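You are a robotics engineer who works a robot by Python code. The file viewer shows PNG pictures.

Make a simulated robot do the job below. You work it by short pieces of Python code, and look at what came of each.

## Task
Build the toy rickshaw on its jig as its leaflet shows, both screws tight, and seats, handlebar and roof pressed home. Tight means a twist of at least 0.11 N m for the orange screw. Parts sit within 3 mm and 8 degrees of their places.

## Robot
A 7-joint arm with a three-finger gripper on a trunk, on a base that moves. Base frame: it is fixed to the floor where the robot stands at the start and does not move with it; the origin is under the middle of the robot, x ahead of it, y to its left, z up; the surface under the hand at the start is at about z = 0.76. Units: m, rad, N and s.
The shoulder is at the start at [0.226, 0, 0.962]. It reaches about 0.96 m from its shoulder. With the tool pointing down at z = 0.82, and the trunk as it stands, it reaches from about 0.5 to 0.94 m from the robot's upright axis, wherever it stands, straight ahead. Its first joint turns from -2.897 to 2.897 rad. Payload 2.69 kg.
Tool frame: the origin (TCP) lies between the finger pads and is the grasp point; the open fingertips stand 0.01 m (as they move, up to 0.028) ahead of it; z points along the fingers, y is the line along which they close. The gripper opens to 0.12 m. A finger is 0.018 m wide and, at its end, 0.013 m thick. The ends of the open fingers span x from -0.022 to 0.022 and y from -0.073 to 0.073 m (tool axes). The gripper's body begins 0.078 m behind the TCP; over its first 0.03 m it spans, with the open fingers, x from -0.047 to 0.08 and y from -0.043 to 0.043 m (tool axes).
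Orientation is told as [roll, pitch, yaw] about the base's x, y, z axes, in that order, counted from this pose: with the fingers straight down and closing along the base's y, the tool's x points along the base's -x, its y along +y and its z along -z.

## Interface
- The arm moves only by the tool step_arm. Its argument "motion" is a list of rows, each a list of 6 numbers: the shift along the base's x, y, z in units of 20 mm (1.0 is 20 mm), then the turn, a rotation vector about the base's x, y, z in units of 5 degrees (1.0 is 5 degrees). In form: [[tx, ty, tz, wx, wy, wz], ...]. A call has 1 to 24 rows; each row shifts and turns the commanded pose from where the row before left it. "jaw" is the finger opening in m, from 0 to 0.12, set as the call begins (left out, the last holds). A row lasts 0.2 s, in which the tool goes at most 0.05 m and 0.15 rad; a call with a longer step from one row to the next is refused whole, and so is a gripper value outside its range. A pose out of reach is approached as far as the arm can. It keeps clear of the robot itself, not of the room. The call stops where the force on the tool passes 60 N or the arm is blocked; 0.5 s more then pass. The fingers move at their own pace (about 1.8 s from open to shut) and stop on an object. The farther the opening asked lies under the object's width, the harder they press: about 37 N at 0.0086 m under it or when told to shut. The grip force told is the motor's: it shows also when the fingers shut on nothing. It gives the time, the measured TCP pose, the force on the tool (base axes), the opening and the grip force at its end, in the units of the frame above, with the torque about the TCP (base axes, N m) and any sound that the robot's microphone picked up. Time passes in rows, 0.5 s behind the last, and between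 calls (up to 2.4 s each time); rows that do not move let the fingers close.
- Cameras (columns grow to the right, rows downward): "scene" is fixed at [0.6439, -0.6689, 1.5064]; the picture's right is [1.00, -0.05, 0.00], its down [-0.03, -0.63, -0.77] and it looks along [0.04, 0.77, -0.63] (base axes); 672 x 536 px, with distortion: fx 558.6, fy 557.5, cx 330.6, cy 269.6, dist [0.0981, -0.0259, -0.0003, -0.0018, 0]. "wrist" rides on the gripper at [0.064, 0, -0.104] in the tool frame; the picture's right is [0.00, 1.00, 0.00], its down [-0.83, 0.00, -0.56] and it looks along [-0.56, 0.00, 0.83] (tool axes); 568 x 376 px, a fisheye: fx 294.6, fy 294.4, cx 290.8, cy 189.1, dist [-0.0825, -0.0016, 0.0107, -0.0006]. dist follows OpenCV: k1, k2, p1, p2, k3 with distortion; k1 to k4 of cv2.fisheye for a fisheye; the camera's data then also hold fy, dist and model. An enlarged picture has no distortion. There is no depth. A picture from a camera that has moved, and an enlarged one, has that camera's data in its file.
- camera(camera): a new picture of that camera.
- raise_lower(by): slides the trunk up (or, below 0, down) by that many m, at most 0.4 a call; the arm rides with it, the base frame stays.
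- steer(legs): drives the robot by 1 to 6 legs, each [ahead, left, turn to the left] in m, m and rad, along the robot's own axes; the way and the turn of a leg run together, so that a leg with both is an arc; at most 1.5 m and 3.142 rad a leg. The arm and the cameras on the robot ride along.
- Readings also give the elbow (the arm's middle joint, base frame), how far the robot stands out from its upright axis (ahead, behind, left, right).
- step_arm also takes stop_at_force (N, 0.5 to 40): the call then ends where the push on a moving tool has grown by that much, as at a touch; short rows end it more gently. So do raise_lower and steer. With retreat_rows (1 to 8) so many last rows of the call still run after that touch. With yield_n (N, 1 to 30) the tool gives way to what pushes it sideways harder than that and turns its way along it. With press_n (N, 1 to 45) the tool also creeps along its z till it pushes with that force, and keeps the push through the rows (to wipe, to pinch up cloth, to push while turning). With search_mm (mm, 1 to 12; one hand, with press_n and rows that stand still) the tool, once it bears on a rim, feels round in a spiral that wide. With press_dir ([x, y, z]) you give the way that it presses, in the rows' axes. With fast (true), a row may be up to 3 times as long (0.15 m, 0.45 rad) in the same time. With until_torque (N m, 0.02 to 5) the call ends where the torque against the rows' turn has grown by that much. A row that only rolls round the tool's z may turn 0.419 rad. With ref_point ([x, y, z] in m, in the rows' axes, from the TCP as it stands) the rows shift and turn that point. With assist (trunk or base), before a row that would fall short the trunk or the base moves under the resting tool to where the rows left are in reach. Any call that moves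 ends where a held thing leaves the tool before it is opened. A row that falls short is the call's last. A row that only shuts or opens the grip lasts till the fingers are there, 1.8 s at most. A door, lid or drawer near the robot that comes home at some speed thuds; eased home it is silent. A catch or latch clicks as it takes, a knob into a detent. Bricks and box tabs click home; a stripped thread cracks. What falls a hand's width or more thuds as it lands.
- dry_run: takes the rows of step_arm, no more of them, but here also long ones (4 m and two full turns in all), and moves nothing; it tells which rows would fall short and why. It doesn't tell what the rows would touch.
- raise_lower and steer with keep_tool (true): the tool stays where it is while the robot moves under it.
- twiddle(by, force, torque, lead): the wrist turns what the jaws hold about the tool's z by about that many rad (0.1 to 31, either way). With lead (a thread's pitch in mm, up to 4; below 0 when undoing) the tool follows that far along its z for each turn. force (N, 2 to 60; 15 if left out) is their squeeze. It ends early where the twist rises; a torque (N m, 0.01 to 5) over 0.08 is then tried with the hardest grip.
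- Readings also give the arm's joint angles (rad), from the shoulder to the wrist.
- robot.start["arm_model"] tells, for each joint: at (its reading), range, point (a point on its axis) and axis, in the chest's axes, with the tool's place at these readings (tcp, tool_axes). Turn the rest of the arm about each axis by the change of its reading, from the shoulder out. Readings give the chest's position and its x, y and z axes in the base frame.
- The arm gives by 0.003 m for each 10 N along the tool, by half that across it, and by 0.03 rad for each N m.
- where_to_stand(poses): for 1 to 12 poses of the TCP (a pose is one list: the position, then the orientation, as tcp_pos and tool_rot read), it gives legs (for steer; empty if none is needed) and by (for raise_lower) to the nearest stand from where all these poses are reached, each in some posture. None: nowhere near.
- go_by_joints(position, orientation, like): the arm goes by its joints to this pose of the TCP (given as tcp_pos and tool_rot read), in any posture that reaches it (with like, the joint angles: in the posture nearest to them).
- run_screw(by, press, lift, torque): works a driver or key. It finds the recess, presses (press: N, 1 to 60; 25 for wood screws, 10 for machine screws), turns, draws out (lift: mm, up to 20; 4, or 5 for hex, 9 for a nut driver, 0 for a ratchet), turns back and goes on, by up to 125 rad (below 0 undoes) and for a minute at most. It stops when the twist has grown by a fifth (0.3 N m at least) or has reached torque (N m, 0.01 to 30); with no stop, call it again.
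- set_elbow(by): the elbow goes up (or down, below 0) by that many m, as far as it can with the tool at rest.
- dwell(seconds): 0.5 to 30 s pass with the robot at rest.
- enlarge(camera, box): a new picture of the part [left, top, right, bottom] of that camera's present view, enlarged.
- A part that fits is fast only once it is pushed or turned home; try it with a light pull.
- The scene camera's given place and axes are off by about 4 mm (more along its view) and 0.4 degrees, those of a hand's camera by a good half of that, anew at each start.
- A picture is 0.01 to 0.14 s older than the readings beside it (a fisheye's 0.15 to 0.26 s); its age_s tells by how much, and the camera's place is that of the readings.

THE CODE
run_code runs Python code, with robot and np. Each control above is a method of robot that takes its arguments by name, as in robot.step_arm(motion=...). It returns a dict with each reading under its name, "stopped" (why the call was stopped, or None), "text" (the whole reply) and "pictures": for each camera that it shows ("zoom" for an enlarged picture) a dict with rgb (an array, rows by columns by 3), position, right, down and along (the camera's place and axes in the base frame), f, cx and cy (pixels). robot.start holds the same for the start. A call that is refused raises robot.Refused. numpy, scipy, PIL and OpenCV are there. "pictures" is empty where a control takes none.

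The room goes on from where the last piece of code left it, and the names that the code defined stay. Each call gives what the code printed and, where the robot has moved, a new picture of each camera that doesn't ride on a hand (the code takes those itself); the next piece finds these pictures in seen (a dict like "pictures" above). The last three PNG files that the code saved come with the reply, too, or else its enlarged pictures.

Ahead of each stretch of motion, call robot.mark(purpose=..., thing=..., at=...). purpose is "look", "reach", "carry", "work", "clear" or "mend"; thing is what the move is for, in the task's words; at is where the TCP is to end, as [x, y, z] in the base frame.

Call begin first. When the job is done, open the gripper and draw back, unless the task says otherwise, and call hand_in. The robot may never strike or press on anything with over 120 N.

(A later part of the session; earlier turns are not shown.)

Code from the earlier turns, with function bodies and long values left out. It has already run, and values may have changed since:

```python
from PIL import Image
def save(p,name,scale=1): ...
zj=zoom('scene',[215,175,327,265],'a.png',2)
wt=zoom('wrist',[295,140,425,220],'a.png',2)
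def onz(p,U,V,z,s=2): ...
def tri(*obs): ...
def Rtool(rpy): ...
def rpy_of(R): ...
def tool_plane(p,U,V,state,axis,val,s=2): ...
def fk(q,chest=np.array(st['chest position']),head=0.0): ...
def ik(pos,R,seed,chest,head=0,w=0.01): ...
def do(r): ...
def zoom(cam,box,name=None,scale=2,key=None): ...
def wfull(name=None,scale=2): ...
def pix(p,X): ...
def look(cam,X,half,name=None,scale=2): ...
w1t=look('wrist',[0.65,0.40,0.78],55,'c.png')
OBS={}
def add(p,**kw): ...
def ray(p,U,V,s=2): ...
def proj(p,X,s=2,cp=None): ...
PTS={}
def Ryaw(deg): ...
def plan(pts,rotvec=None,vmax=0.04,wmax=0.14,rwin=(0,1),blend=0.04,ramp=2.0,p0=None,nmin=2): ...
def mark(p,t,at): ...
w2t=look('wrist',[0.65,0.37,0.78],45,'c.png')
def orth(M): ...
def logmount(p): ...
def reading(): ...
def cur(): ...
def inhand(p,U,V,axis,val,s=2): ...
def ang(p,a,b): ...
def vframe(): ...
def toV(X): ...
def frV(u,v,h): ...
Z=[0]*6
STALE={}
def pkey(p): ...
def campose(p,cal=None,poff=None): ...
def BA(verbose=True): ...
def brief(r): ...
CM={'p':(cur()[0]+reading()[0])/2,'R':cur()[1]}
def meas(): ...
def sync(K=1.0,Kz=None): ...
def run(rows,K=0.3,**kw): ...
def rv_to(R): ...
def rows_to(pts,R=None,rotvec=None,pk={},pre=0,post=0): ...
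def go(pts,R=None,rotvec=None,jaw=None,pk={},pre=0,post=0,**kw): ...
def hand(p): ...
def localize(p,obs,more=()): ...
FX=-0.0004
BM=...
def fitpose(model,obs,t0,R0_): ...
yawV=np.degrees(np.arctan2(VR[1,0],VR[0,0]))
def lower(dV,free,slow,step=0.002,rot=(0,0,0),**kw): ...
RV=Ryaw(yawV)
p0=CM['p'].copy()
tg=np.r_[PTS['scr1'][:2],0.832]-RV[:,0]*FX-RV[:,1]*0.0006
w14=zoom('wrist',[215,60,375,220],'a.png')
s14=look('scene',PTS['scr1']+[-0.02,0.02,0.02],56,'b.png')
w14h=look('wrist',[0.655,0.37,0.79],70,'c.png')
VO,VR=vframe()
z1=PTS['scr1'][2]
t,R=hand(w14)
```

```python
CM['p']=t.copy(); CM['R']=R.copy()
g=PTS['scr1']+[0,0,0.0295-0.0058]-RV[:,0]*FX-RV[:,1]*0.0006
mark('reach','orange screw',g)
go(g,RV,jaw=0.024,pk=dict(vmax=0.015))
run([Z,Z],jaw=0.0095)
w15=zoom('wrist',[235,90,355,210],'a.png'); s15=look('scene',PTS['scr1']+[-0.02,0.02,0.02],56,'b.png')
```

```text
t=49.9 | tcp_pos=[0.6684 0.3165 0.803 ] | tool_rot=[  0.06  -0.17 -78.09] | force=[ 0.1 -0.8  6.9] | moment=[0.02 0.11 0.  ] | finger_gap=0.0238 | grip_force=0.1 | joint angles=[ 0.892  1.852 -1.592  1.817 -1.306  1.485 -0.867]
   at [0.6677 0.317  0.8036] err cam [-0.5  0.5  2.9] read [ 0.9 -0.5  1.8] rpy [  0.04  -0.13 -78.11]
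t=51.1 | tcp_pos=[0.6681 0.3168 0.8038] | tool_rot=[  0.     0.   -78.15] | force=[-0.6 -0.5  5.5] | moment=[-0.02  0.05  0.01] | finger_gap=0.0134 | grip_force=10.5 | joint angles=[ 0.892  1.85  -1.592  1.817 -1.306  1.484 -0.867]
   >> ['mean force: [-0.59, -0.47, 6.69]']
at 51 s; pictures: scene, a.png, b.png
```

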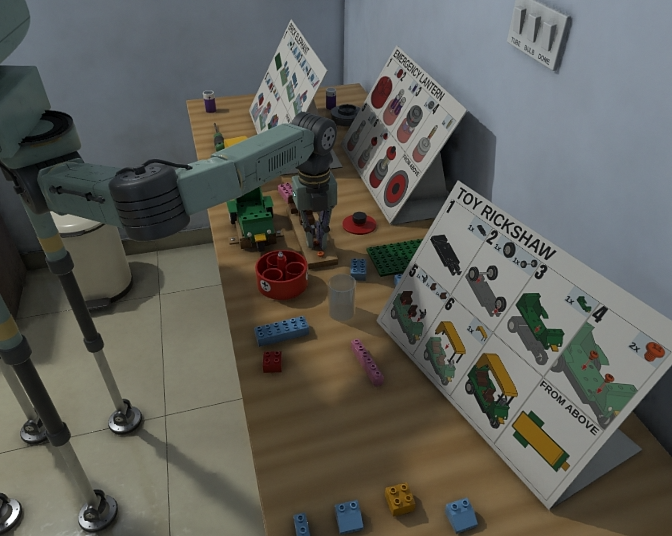

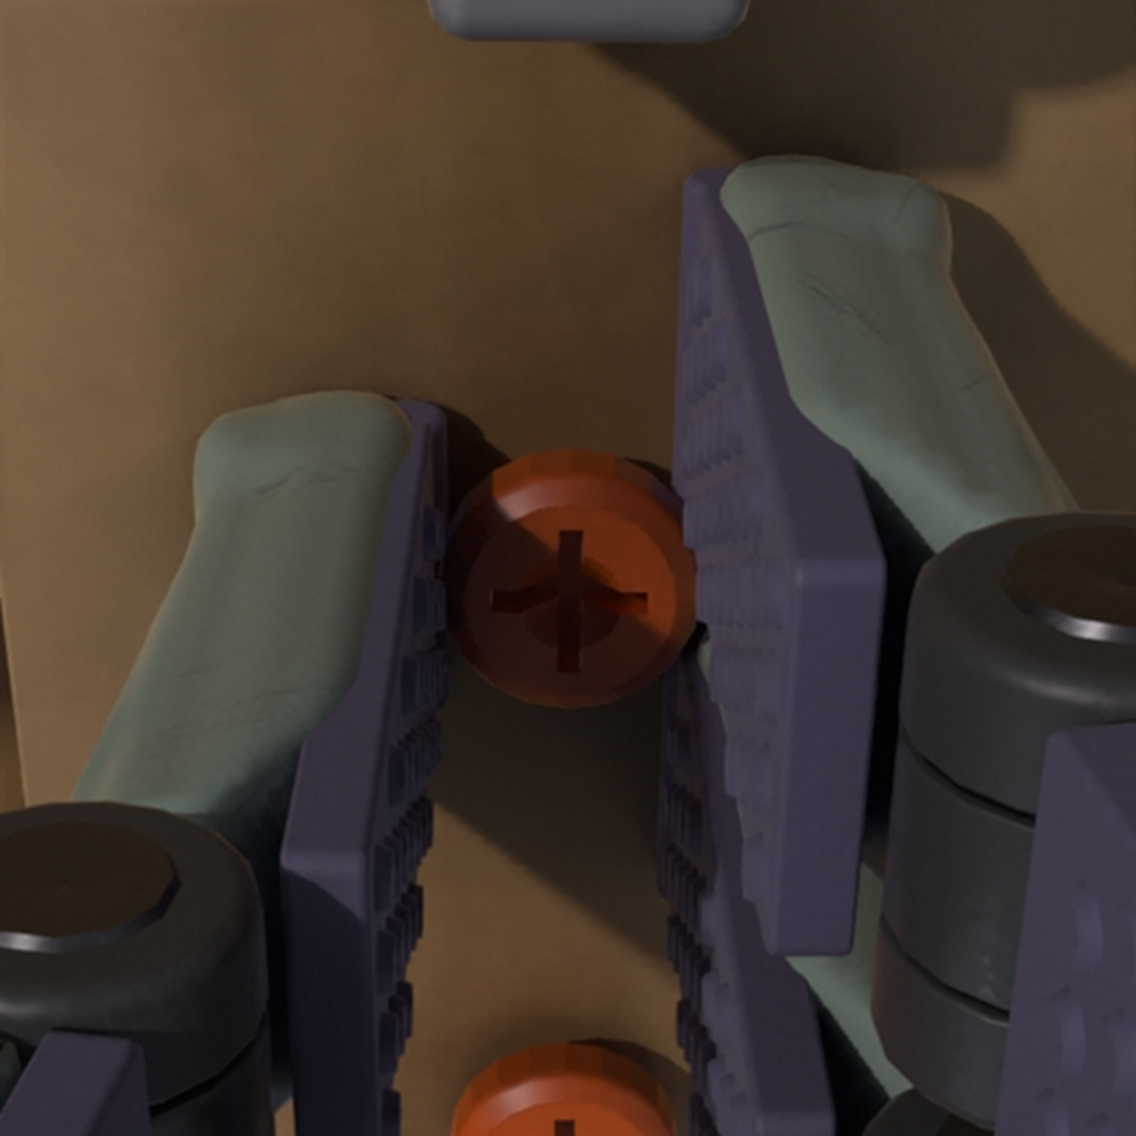

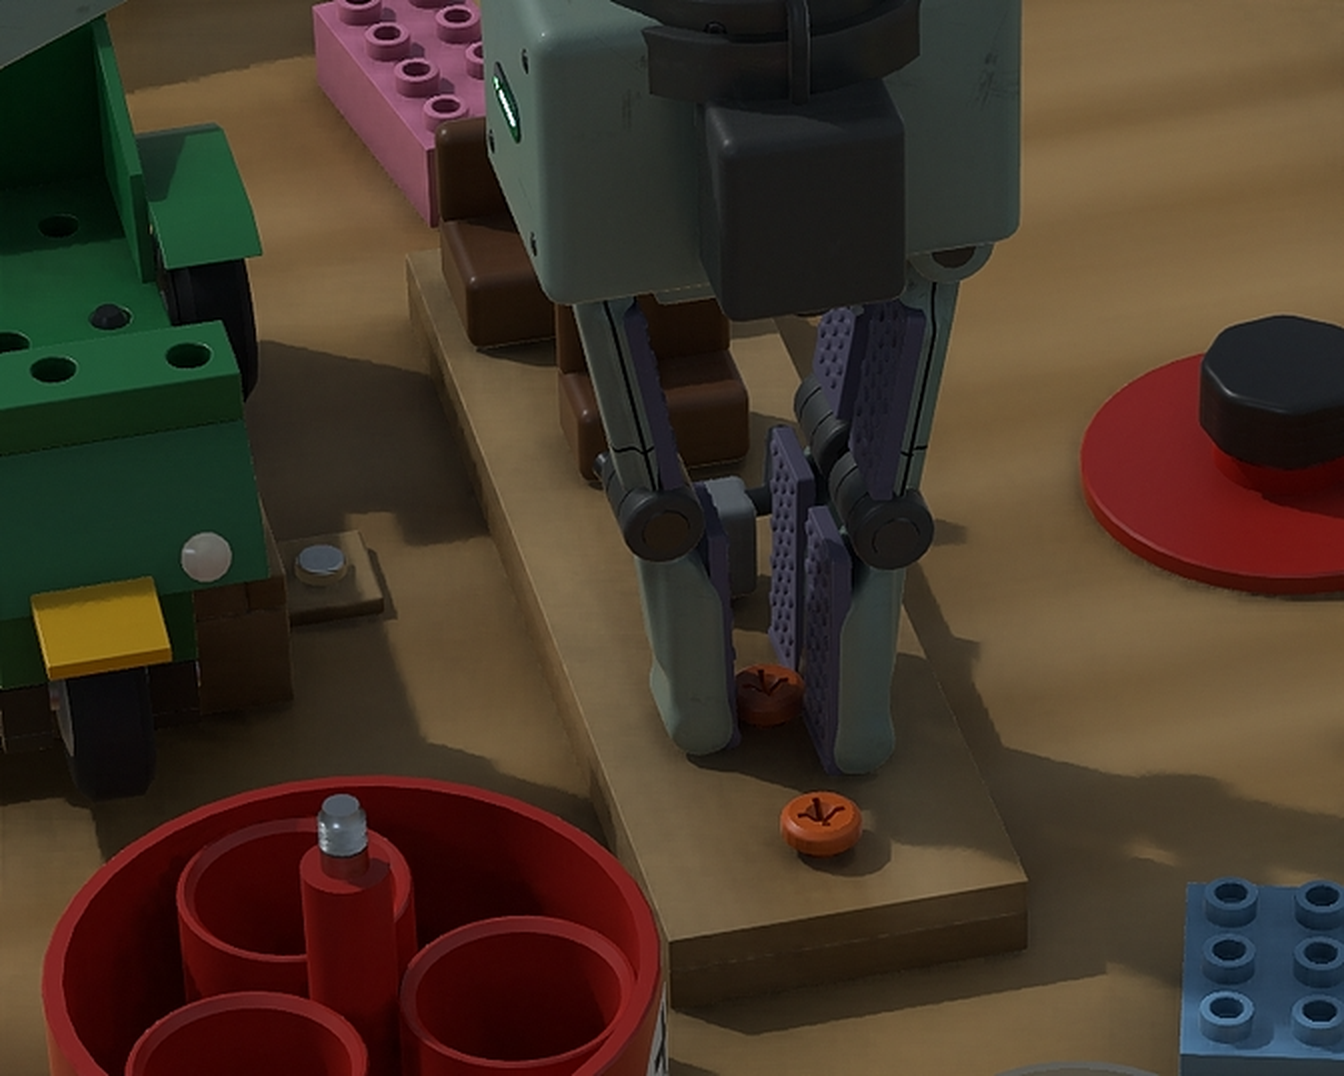

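```python
X,e=tri((w15,569.5,602),(s15,767,685.5)); t,R=hand(w15); print(X,e,1000*R.T@(X-t))
w15h=look('wrist',[0.655,0.37,0.79],70,'c.png'); w15f=zoom('wrist',[215,90,375,250],'a.png')
print({k:np.round(proj(w15h,X)).tolist() for k,X in PTS.items() if (proj(w15h,X)>0).all() and (proj(w15h,X)<1136).all()})
L=np.linalg.norm(onz(w14,523,555,PTS['scr1'][2])-onz(w14,616,555,PTS['scr1'][2])); print('slot len',L)
for a_,b_ in [((685,182),(773,648)),((660,893),(832,772))]:
    X,e=tri((w15,*a_),(s15,*b_)); print(X,1000*R.T@(X-t),e)
```

```text
[0.6687 0.3159 0.7779] [0.3, 0.3] [-0.1622  0.2841 25.1688]
{'hbT': [641.0, 812.0], 'hbL': [322.0, 492.0], 'hbR': [972.0, 493.0]}
slot len 0.008503903511448559
[0.6704 0.3375 0.7705] [20.6431  6.3125 32.541 ] [0.2, 0.2]
[0.6794 0.2955 0.773 ] [-22.3208   6.4946  30.1105] [0.0, 0.0]
at 51 s; pictures: c.png, a.png
```

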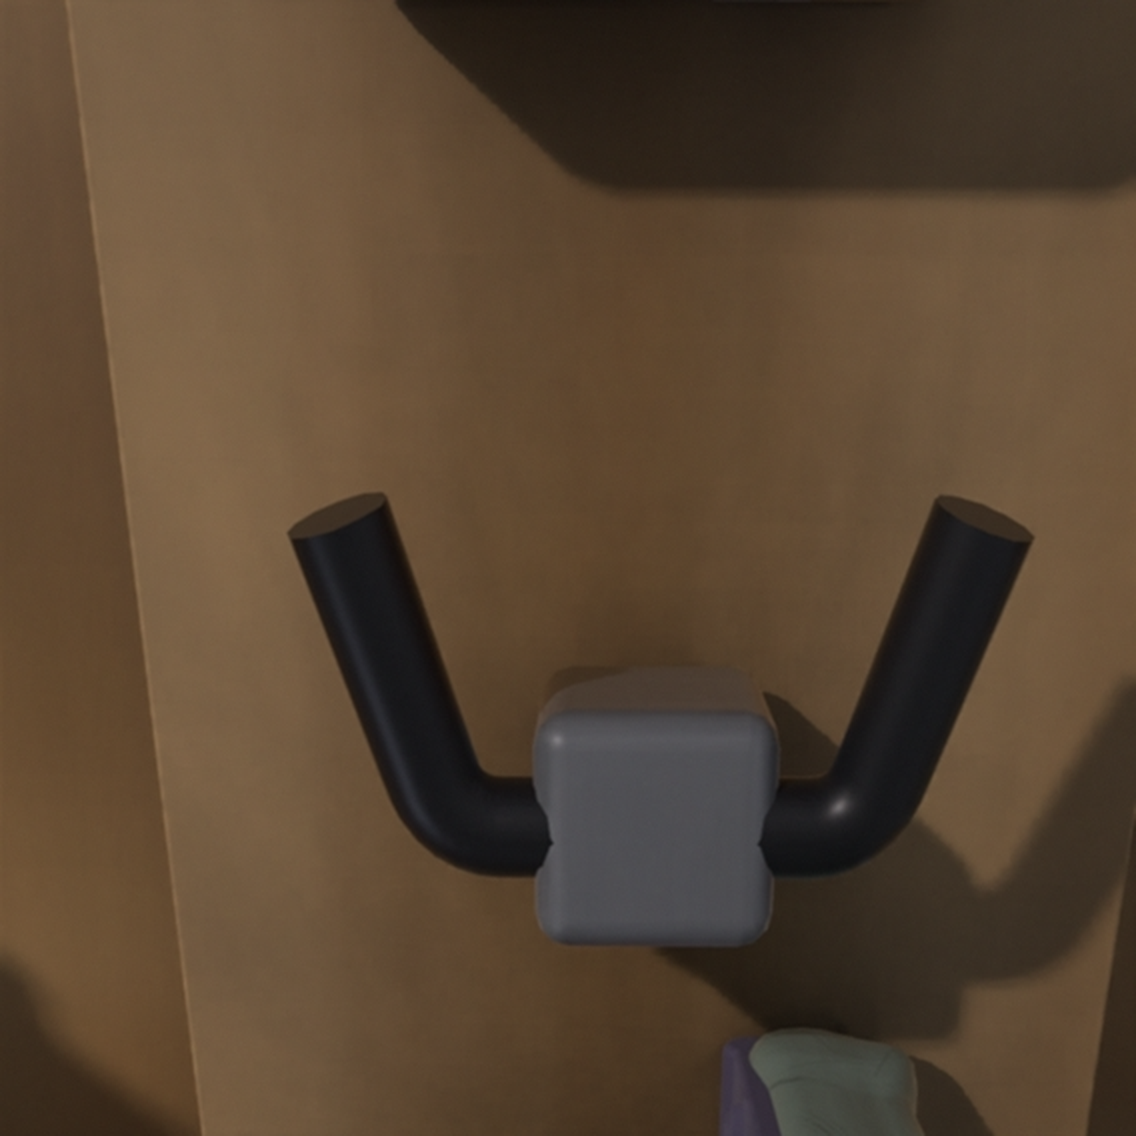

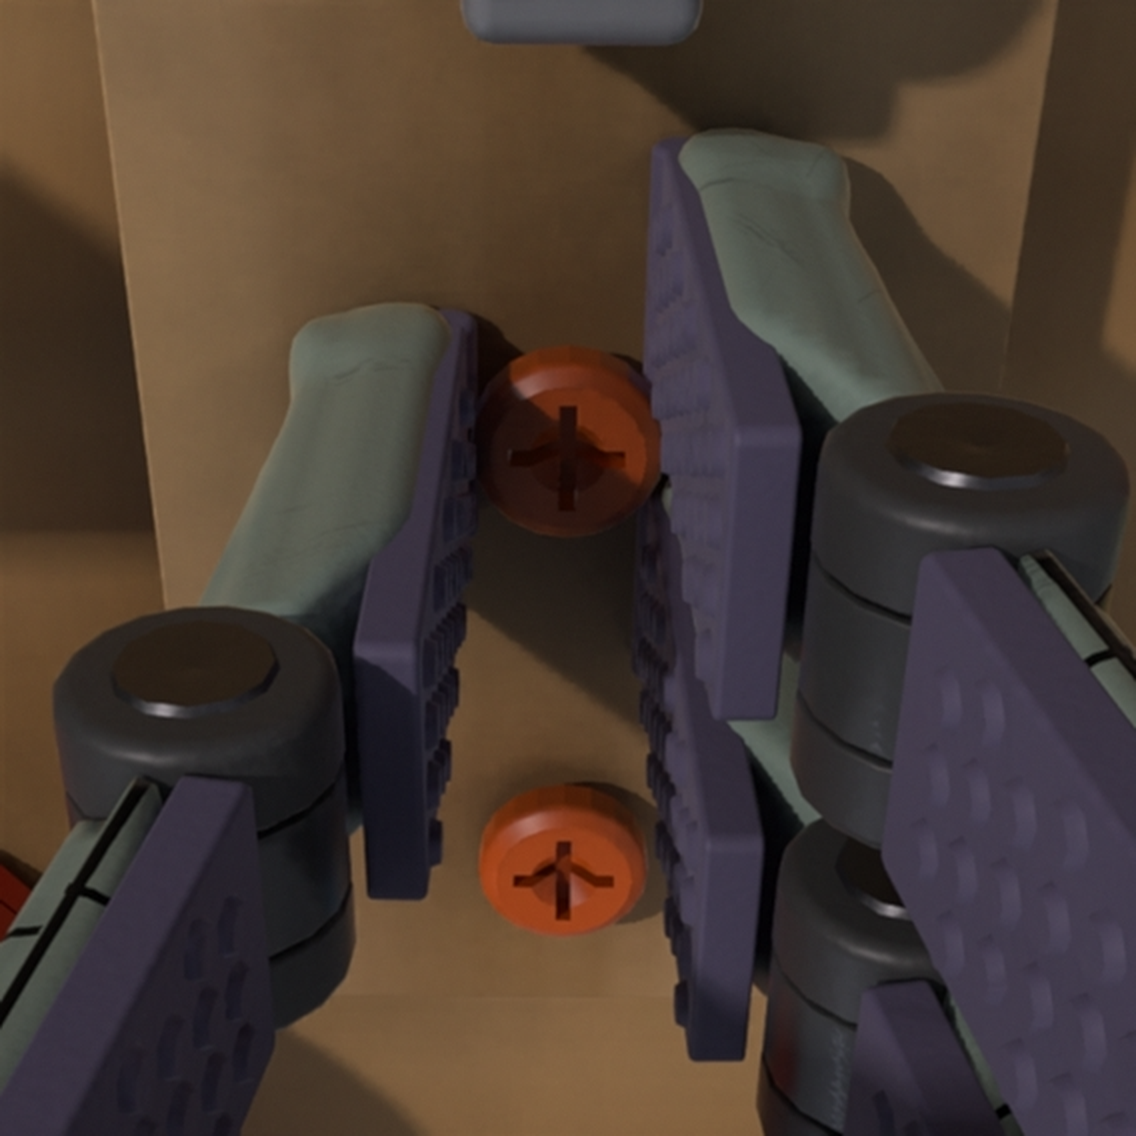

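```python
localize(w15h,[('hbL',(337,515)),('hbR',(985,519)),('hbT',(655,839))],[(w15f,'scr2',(563.5,881))])
t,R=hand(w15); X,e=tri((w15,569.5,602),(s15,767,685.5)); hS=R.T@(X-t); print(t,X,e,1000*hS)
CM['p']=t-[0,0,0.002]
tg=frV(-50.8,0,30)-RV@hS
mark('carry','orange screw',frV(-50.8,0,13.5)-RV@hS)
p0=CM['p'].copy()
go([[p0[0],p0[1],0.885],[tg[0]+0.06,tg[1]-0.005,0.885],[tg[0],tg[1],0.88],tg],RV,jaw=0.008,post=2,pk=dict(blend=0.03,vmax=0.03))
w16=zoom('wrist',[190,30,400,240],'a.png'); s16=look('scene',frV(-30,0,30),56,'b.png')
```

```text
offset [-0.95  0.93 -0.73  0.17  0.04 -0.51] res px [-0.7  2.5  1.   0.4 -0.3 -3.6 -0.2  0.4]
[0.6674 0.317  0.8024] [0.6683 0.3169 0.7772] [0.2, 0.2] [-0.2742  0.7669 25.1938]
t=54.0 | tcp_pos=[0.528  0.4074 0.8473] | tool_rot=[  0.     0.   -78.15] | force=[ 0.3 -0.1 -0.1] | moment=[-0.01 -0.01 -0.01] | finger_gap=0.0129 | grip_force=18.5 | joint angles=[ 0.869  1.861 -1.358  2.21  -1.213  1.562 -0.408]
   >> ['mean force: [0.01, 0.2, -0.09]']
   at [0.5276 0.4079 0.8466] err cam [ 1.7 -0.8  0. ] read [ 2.5 -1.8  1.4] rpy [ -0.    -0.03 -78.09]
at 54 s; pictures: scene, a.png, b.png
```

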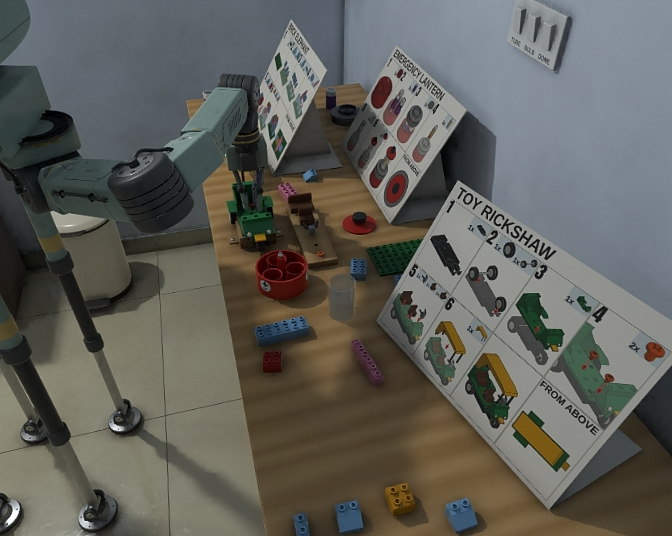

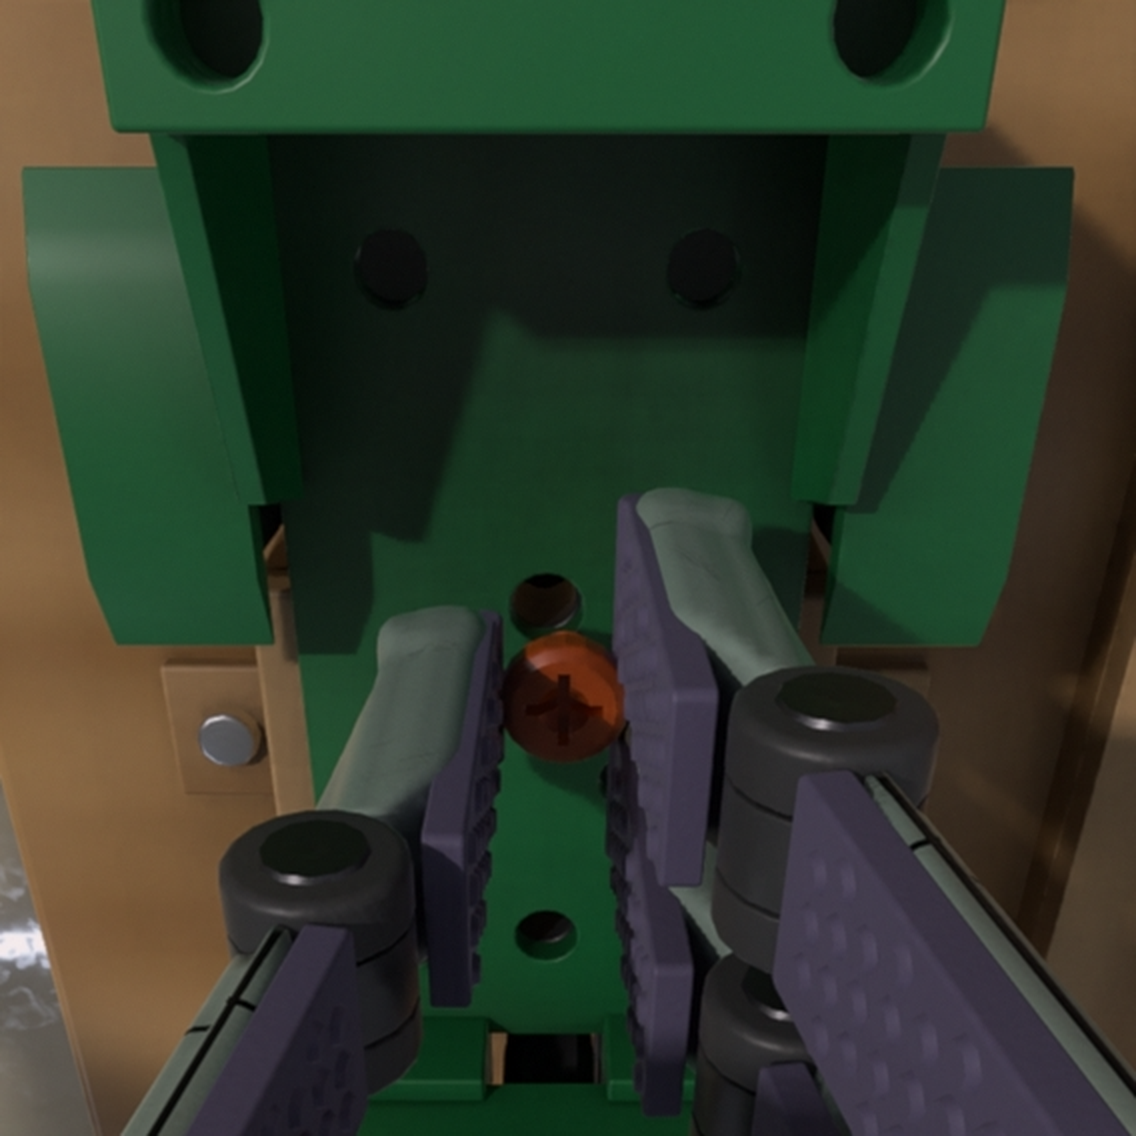

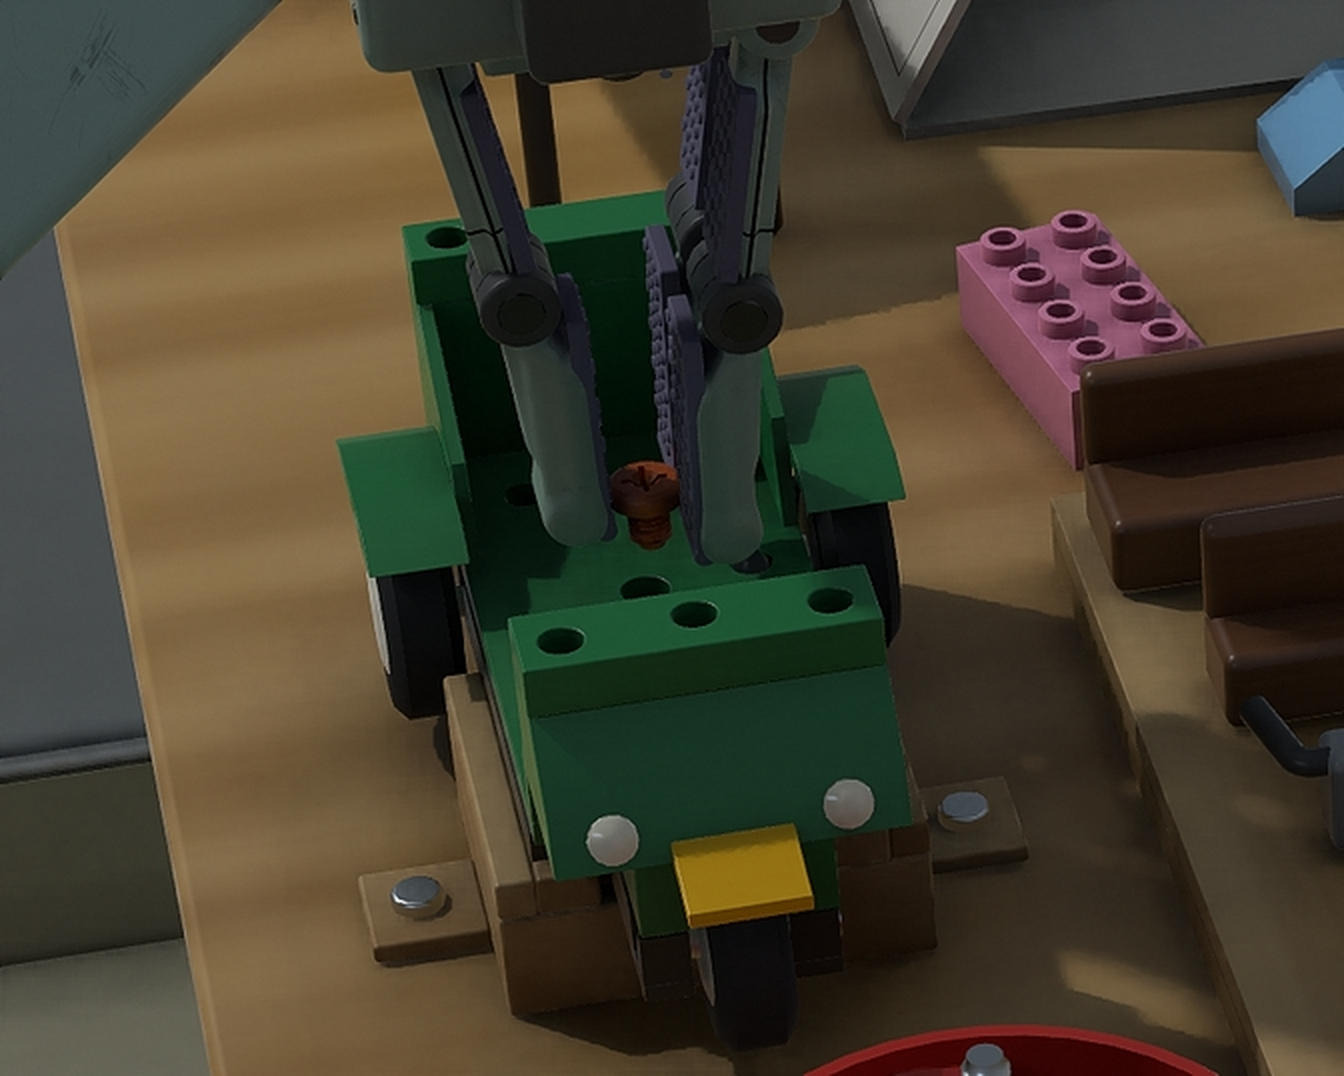

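```python
def IB(k): return frV(*BM[k])
localize(w16,[(IB('bsR'),(545,606)),(IB('bsF'),(546,935)),(IB('bb2'),(392,268)),(IB('bb1'),(703,268)),(IB('bbr0'),(113,131)),(IB('bbl0'),(986,131)),('bolt',(226,741)),('tab',(162,665)),('tab2',(185,794))])
for k,uv in dict(bFp=(560,640),bFc=(693,614),bFm=(830,600),bRp=(447,238),bsR=(646,589)).items(): print(k,np.round(uv-proj(s16,IB(k)),1))
X,e=tri((w16,563.5,710),(s16,645,481)); t,R=hand(w16); print('head',toV(X),e,1000*R.T@(X-t),np.degrees(rpy_of(R)))
print('hole',toV(tri((w16,545,606),(s16,646,589))[0]))
o,d=ray(s16,651,549); Y=o+d*(((X-o)@VR[:,0]+0.003)/(d@VR[:,0])); print('tip front edge',toV(Y))
```

```text
offset [ 0.7   0.16 -0.21 -2.47 -1.97  2.47] res px [ 1.5  2.9 -0.7  0.1  1.9  2.5 -1.3  3.1  1.1 -3.1 -0.7 -1.3  0.6  0.1 -1.5  1.1 -1.7 -3.7]
bFp [ 0.5 -2.5]
bFc [ 0.2 -2.5]
bFm [ 1.5 -2.4]
bRp [-2.5 -1.8]
bsR [ 0.2 -2.4]
head [-49.4   1.9  30. ] [0.0, 0.0] [-0.1666  0.6636 25.1296] [ -0.0207  -0.2043 -78.2012]
hole [-51.3  -0.    5. ]
tip front edge [-46.4   1.4  16.9]
at 54 s; pictures: none, as the robot has not moved
```

```python
p0=meas()[0]
lower((-1.6,-1.7),0.010,0.011,step=0.001,stop_at_force=3)
print('moved',1000*(meas()[0]-p0)@VR)
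w17=zoom('wrist',[190,30,400,240],'a.png'); s17=look('scene',frV(-30,0,30),56,'b.png')
```

```text
t=56.5 | tcp_pos=[0.5252 0.4091 0.8285] | tool_rot=[  0.11   0.   -78.15] | force=[ 3.4 -0.1  0.1] | moment=[-0.06 -0.05 -0.02] | finger_gap=0.0129 | grip_force=19.5 | joint angles=[ 0.866  1.845 -1.395  2.236 -1.251  1.536 -0.389]
   >> ["stopped in row 10: the force on the tool changed by as much as was asked; the commanded pose now lies on the row's line, as far along as the tool got"]
moved [ -2.0554  -2.6894 -18.1389]
at 57 s; pictures: scene, a.png, b.png
```

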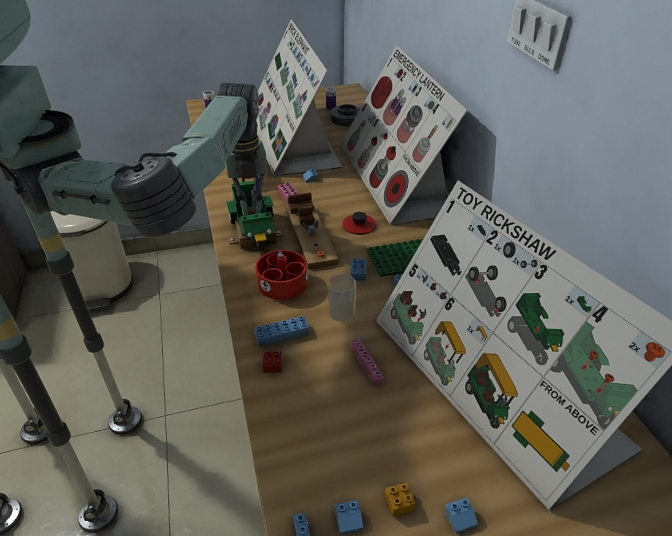

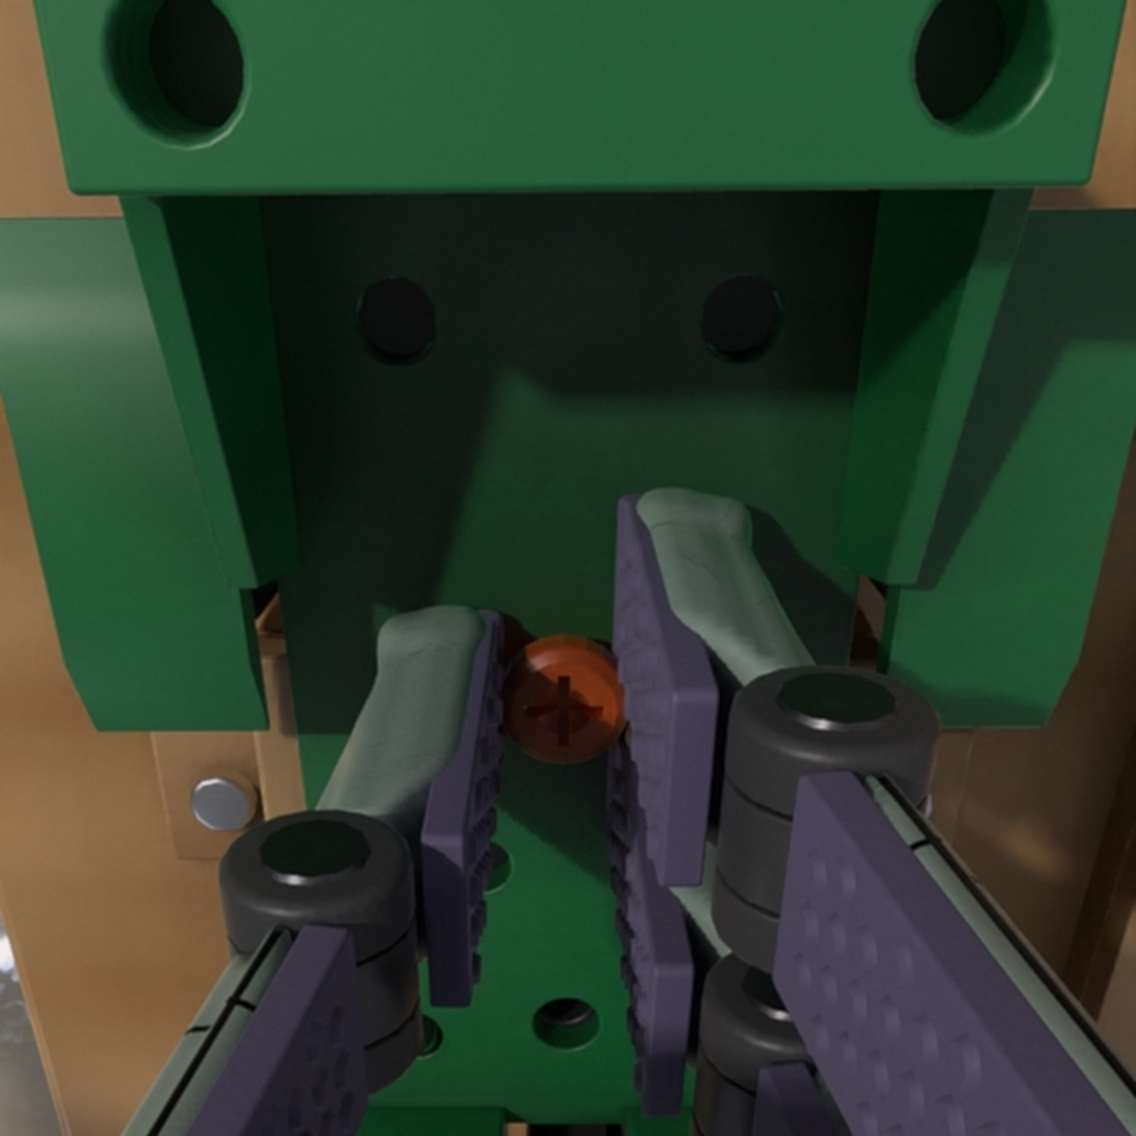

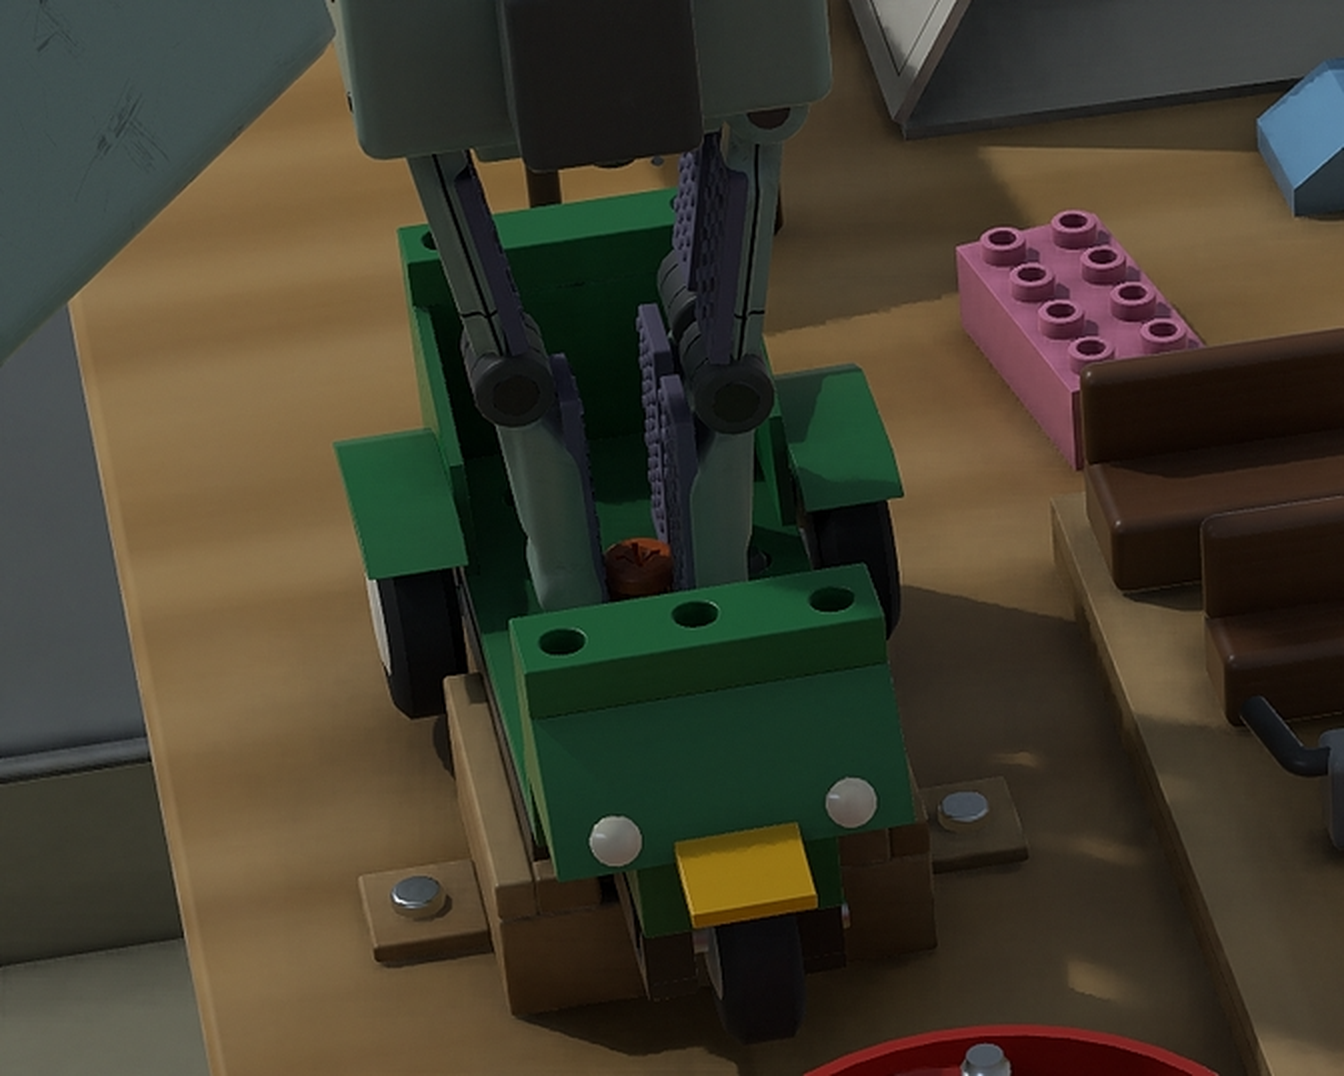

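```python
do(robot.dwell(seconds=0.5))
def crop(p,box,s=3,gain=1.0):
    im=Image.fromarray(np.clip(255*(np.asarray(p['rgb'])/255.)**(1/gain),0,255).astype(np.uint8)).crop([b//2 for b in box]); return im.resize((im.width*s,im.height*s),Image.LANCZOS)
def side(ims,name):
    W=sum(i.width for i in ims); H=max(i.height for i in ims); o=Image.new('RGB',(W,H)); x=0
    for i in ims: o.paste(i,(x,0)); x+=i.width
    o.save(name)
s17=look('scene',frV(-30,0,30),56); w17=zoom('wrist',[190,30,400,240],'b.png')
side([crop(s16,(480,440,960,1070),3,1.8),crop(s17,(480,440,960,1070),3,1.8)],'a.png')
localize(w17,[('bolt',(219,804)),('tab2',(177,857))])
X,e=tri((w17,563.5,711),(s17,638,555)); print(toV(X),e)
```

```text
t=57.1 | tcp_pos=[0.5252 0.4091 0.8285] | tool_rot=[  0.11   0.   -78.15] | force=[3.6 0.7 0.7] | moment=[-0.02 -0.05  0.02] | finger_gap=0.0129 | grip_force=19.2 | joint angles=[ 0.866  1.845 -1.395  2.236 -1.251  1.536 -0.389]
   >> ['mean force: [3.58, 0.27, -0.06]']
offset [ 0.29 -0.2   0.12 -0.06 -0.04  0.17] res px [ 2.1  1.6 -2.1 -1.6]
[-51.1  -0.8  12.9] [0.1, 0.1]
at 57 s; pictures: scene, b.png, a.png
```

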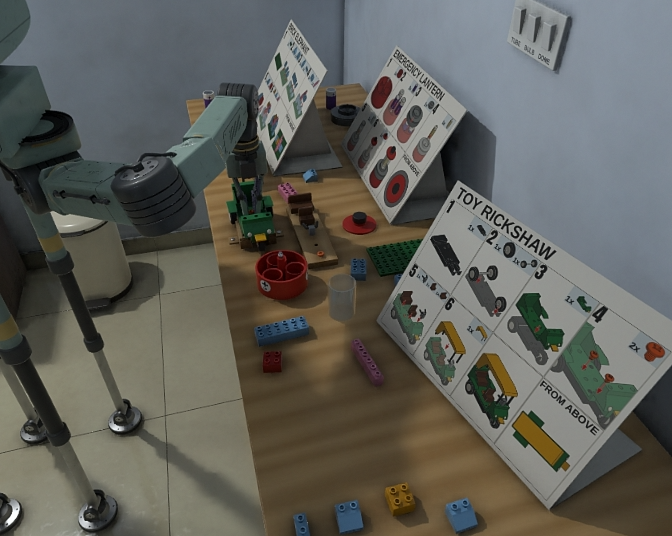

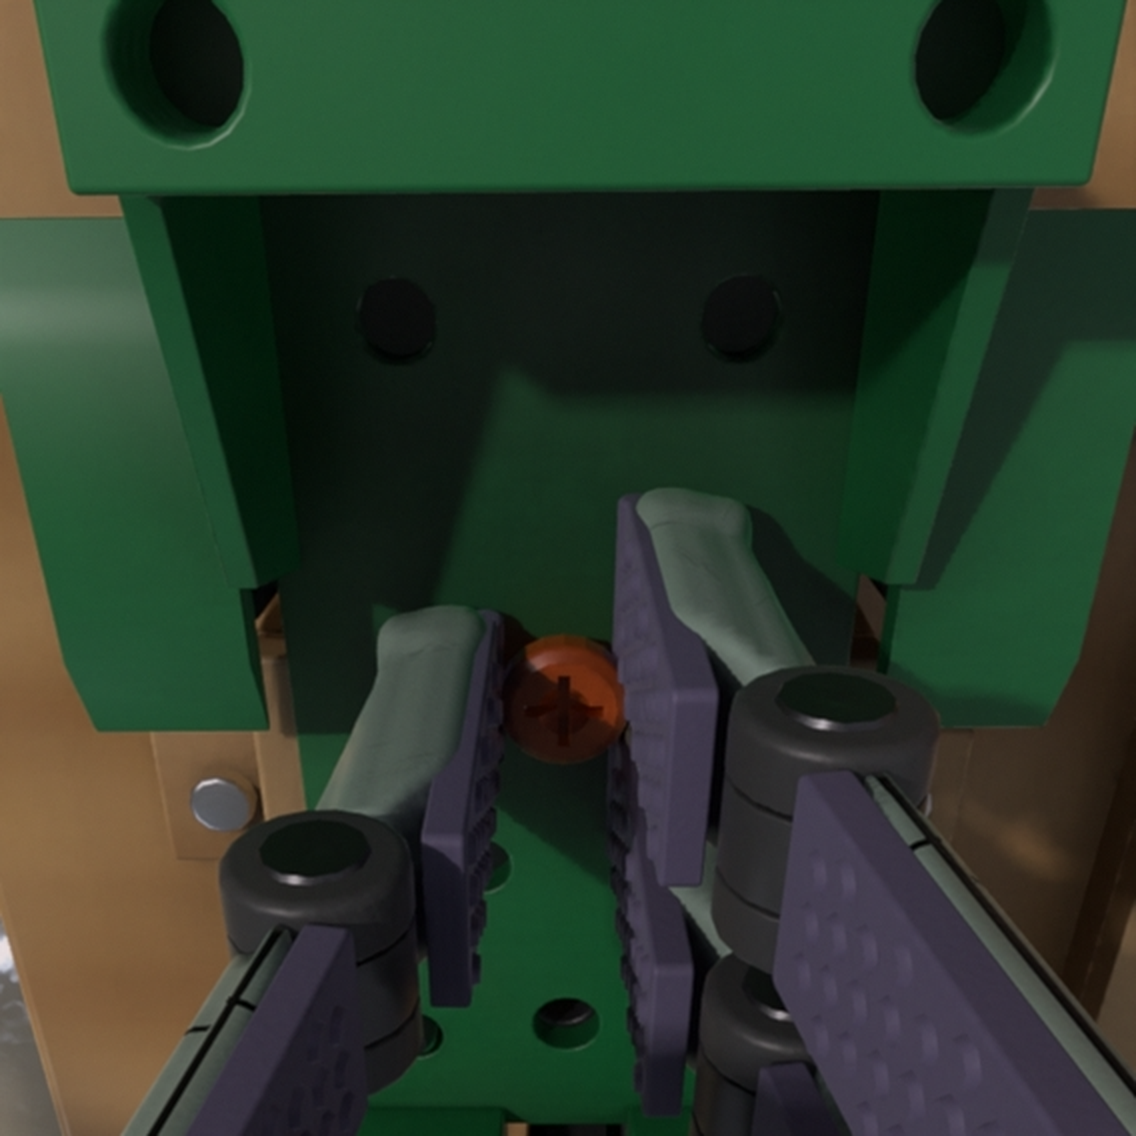

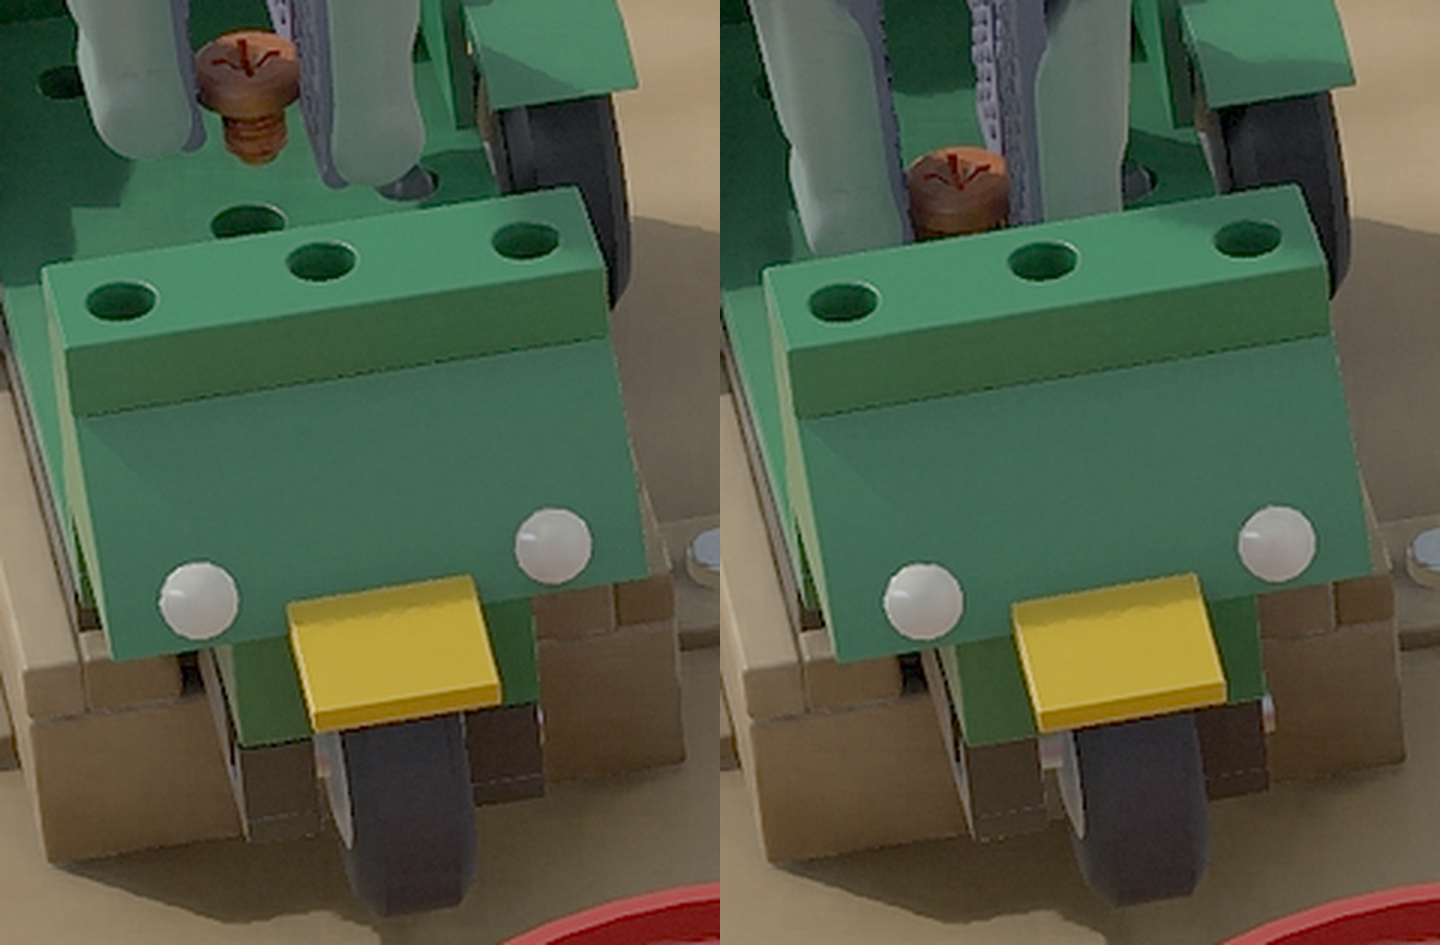

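```python
p0=CM['p'].copy()
mark('clear','orange screw',p0)
run([list(VR[:,1]*0.0009/0.02)+[0,0,0],Z],jaw=0.019)
# second screw: held off-centre between the thumb and the front finger, so the fingers clear the cowl
hS2=np.array([FX-0.0063,0,0.0255])
R2=Ryaw(yawV+24)
tg=PTS['scr2']-R2@hS2+[0,0,0.022]
mark('reach','second orange screw',tg)
p0=CM['p'].copy()
go([[p0[0],p0[1],0.895],[tg[0]-0.01,tg[1]+0.01,0.89],tg],R2,post=2,jaw=0.022,pk=dict(rwin=(0.2,0.8),blend=0.035,vmax=0.03))
w18=zoom('wrist',[200,30,390,220],'a.png'); s18=look('scene',frV(0,60,10),62,'b.png')
```

```text
t=57.8 | tcp_pos=[0.5247 0.4085 0.83  ] | tool_rot=[  0.11   0.   -78.15] | force=[ 0.3 -0.4 -0.3] | moment=[-0.04  0.02 -0.01] | finger_gap=0.0194 | grip_force=0.0 | joint angles=[ 0.866  1.847 -1.393  2.234 -1.248  1.536 -0.389]
t=60.7 | tcp_pos=[0.6715 0.2848 0.826 ] | tool_rot=[ -0.29  -0.23 -53.69] | force=[-0.9  1.1  0.2] | moment=[-0.01  0.02 -0.03] | finger_gap=0.0222 | grip_force=0.1 | joint angles=[ 0.942  1.754 -1.464  1.787 -1.372  1.639 -1.344]
   >> ['mean force: [-0.02, 0.21, -0.24]']
   at [0.6714 0.2848 0.8255] err cam [-1.4  1.7  0.2] read [-1.2  1.6  1.2] rpy [ -0.29  -0.22 -53.64]
at 61 s; pictures: scene, a.png, b.png
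```

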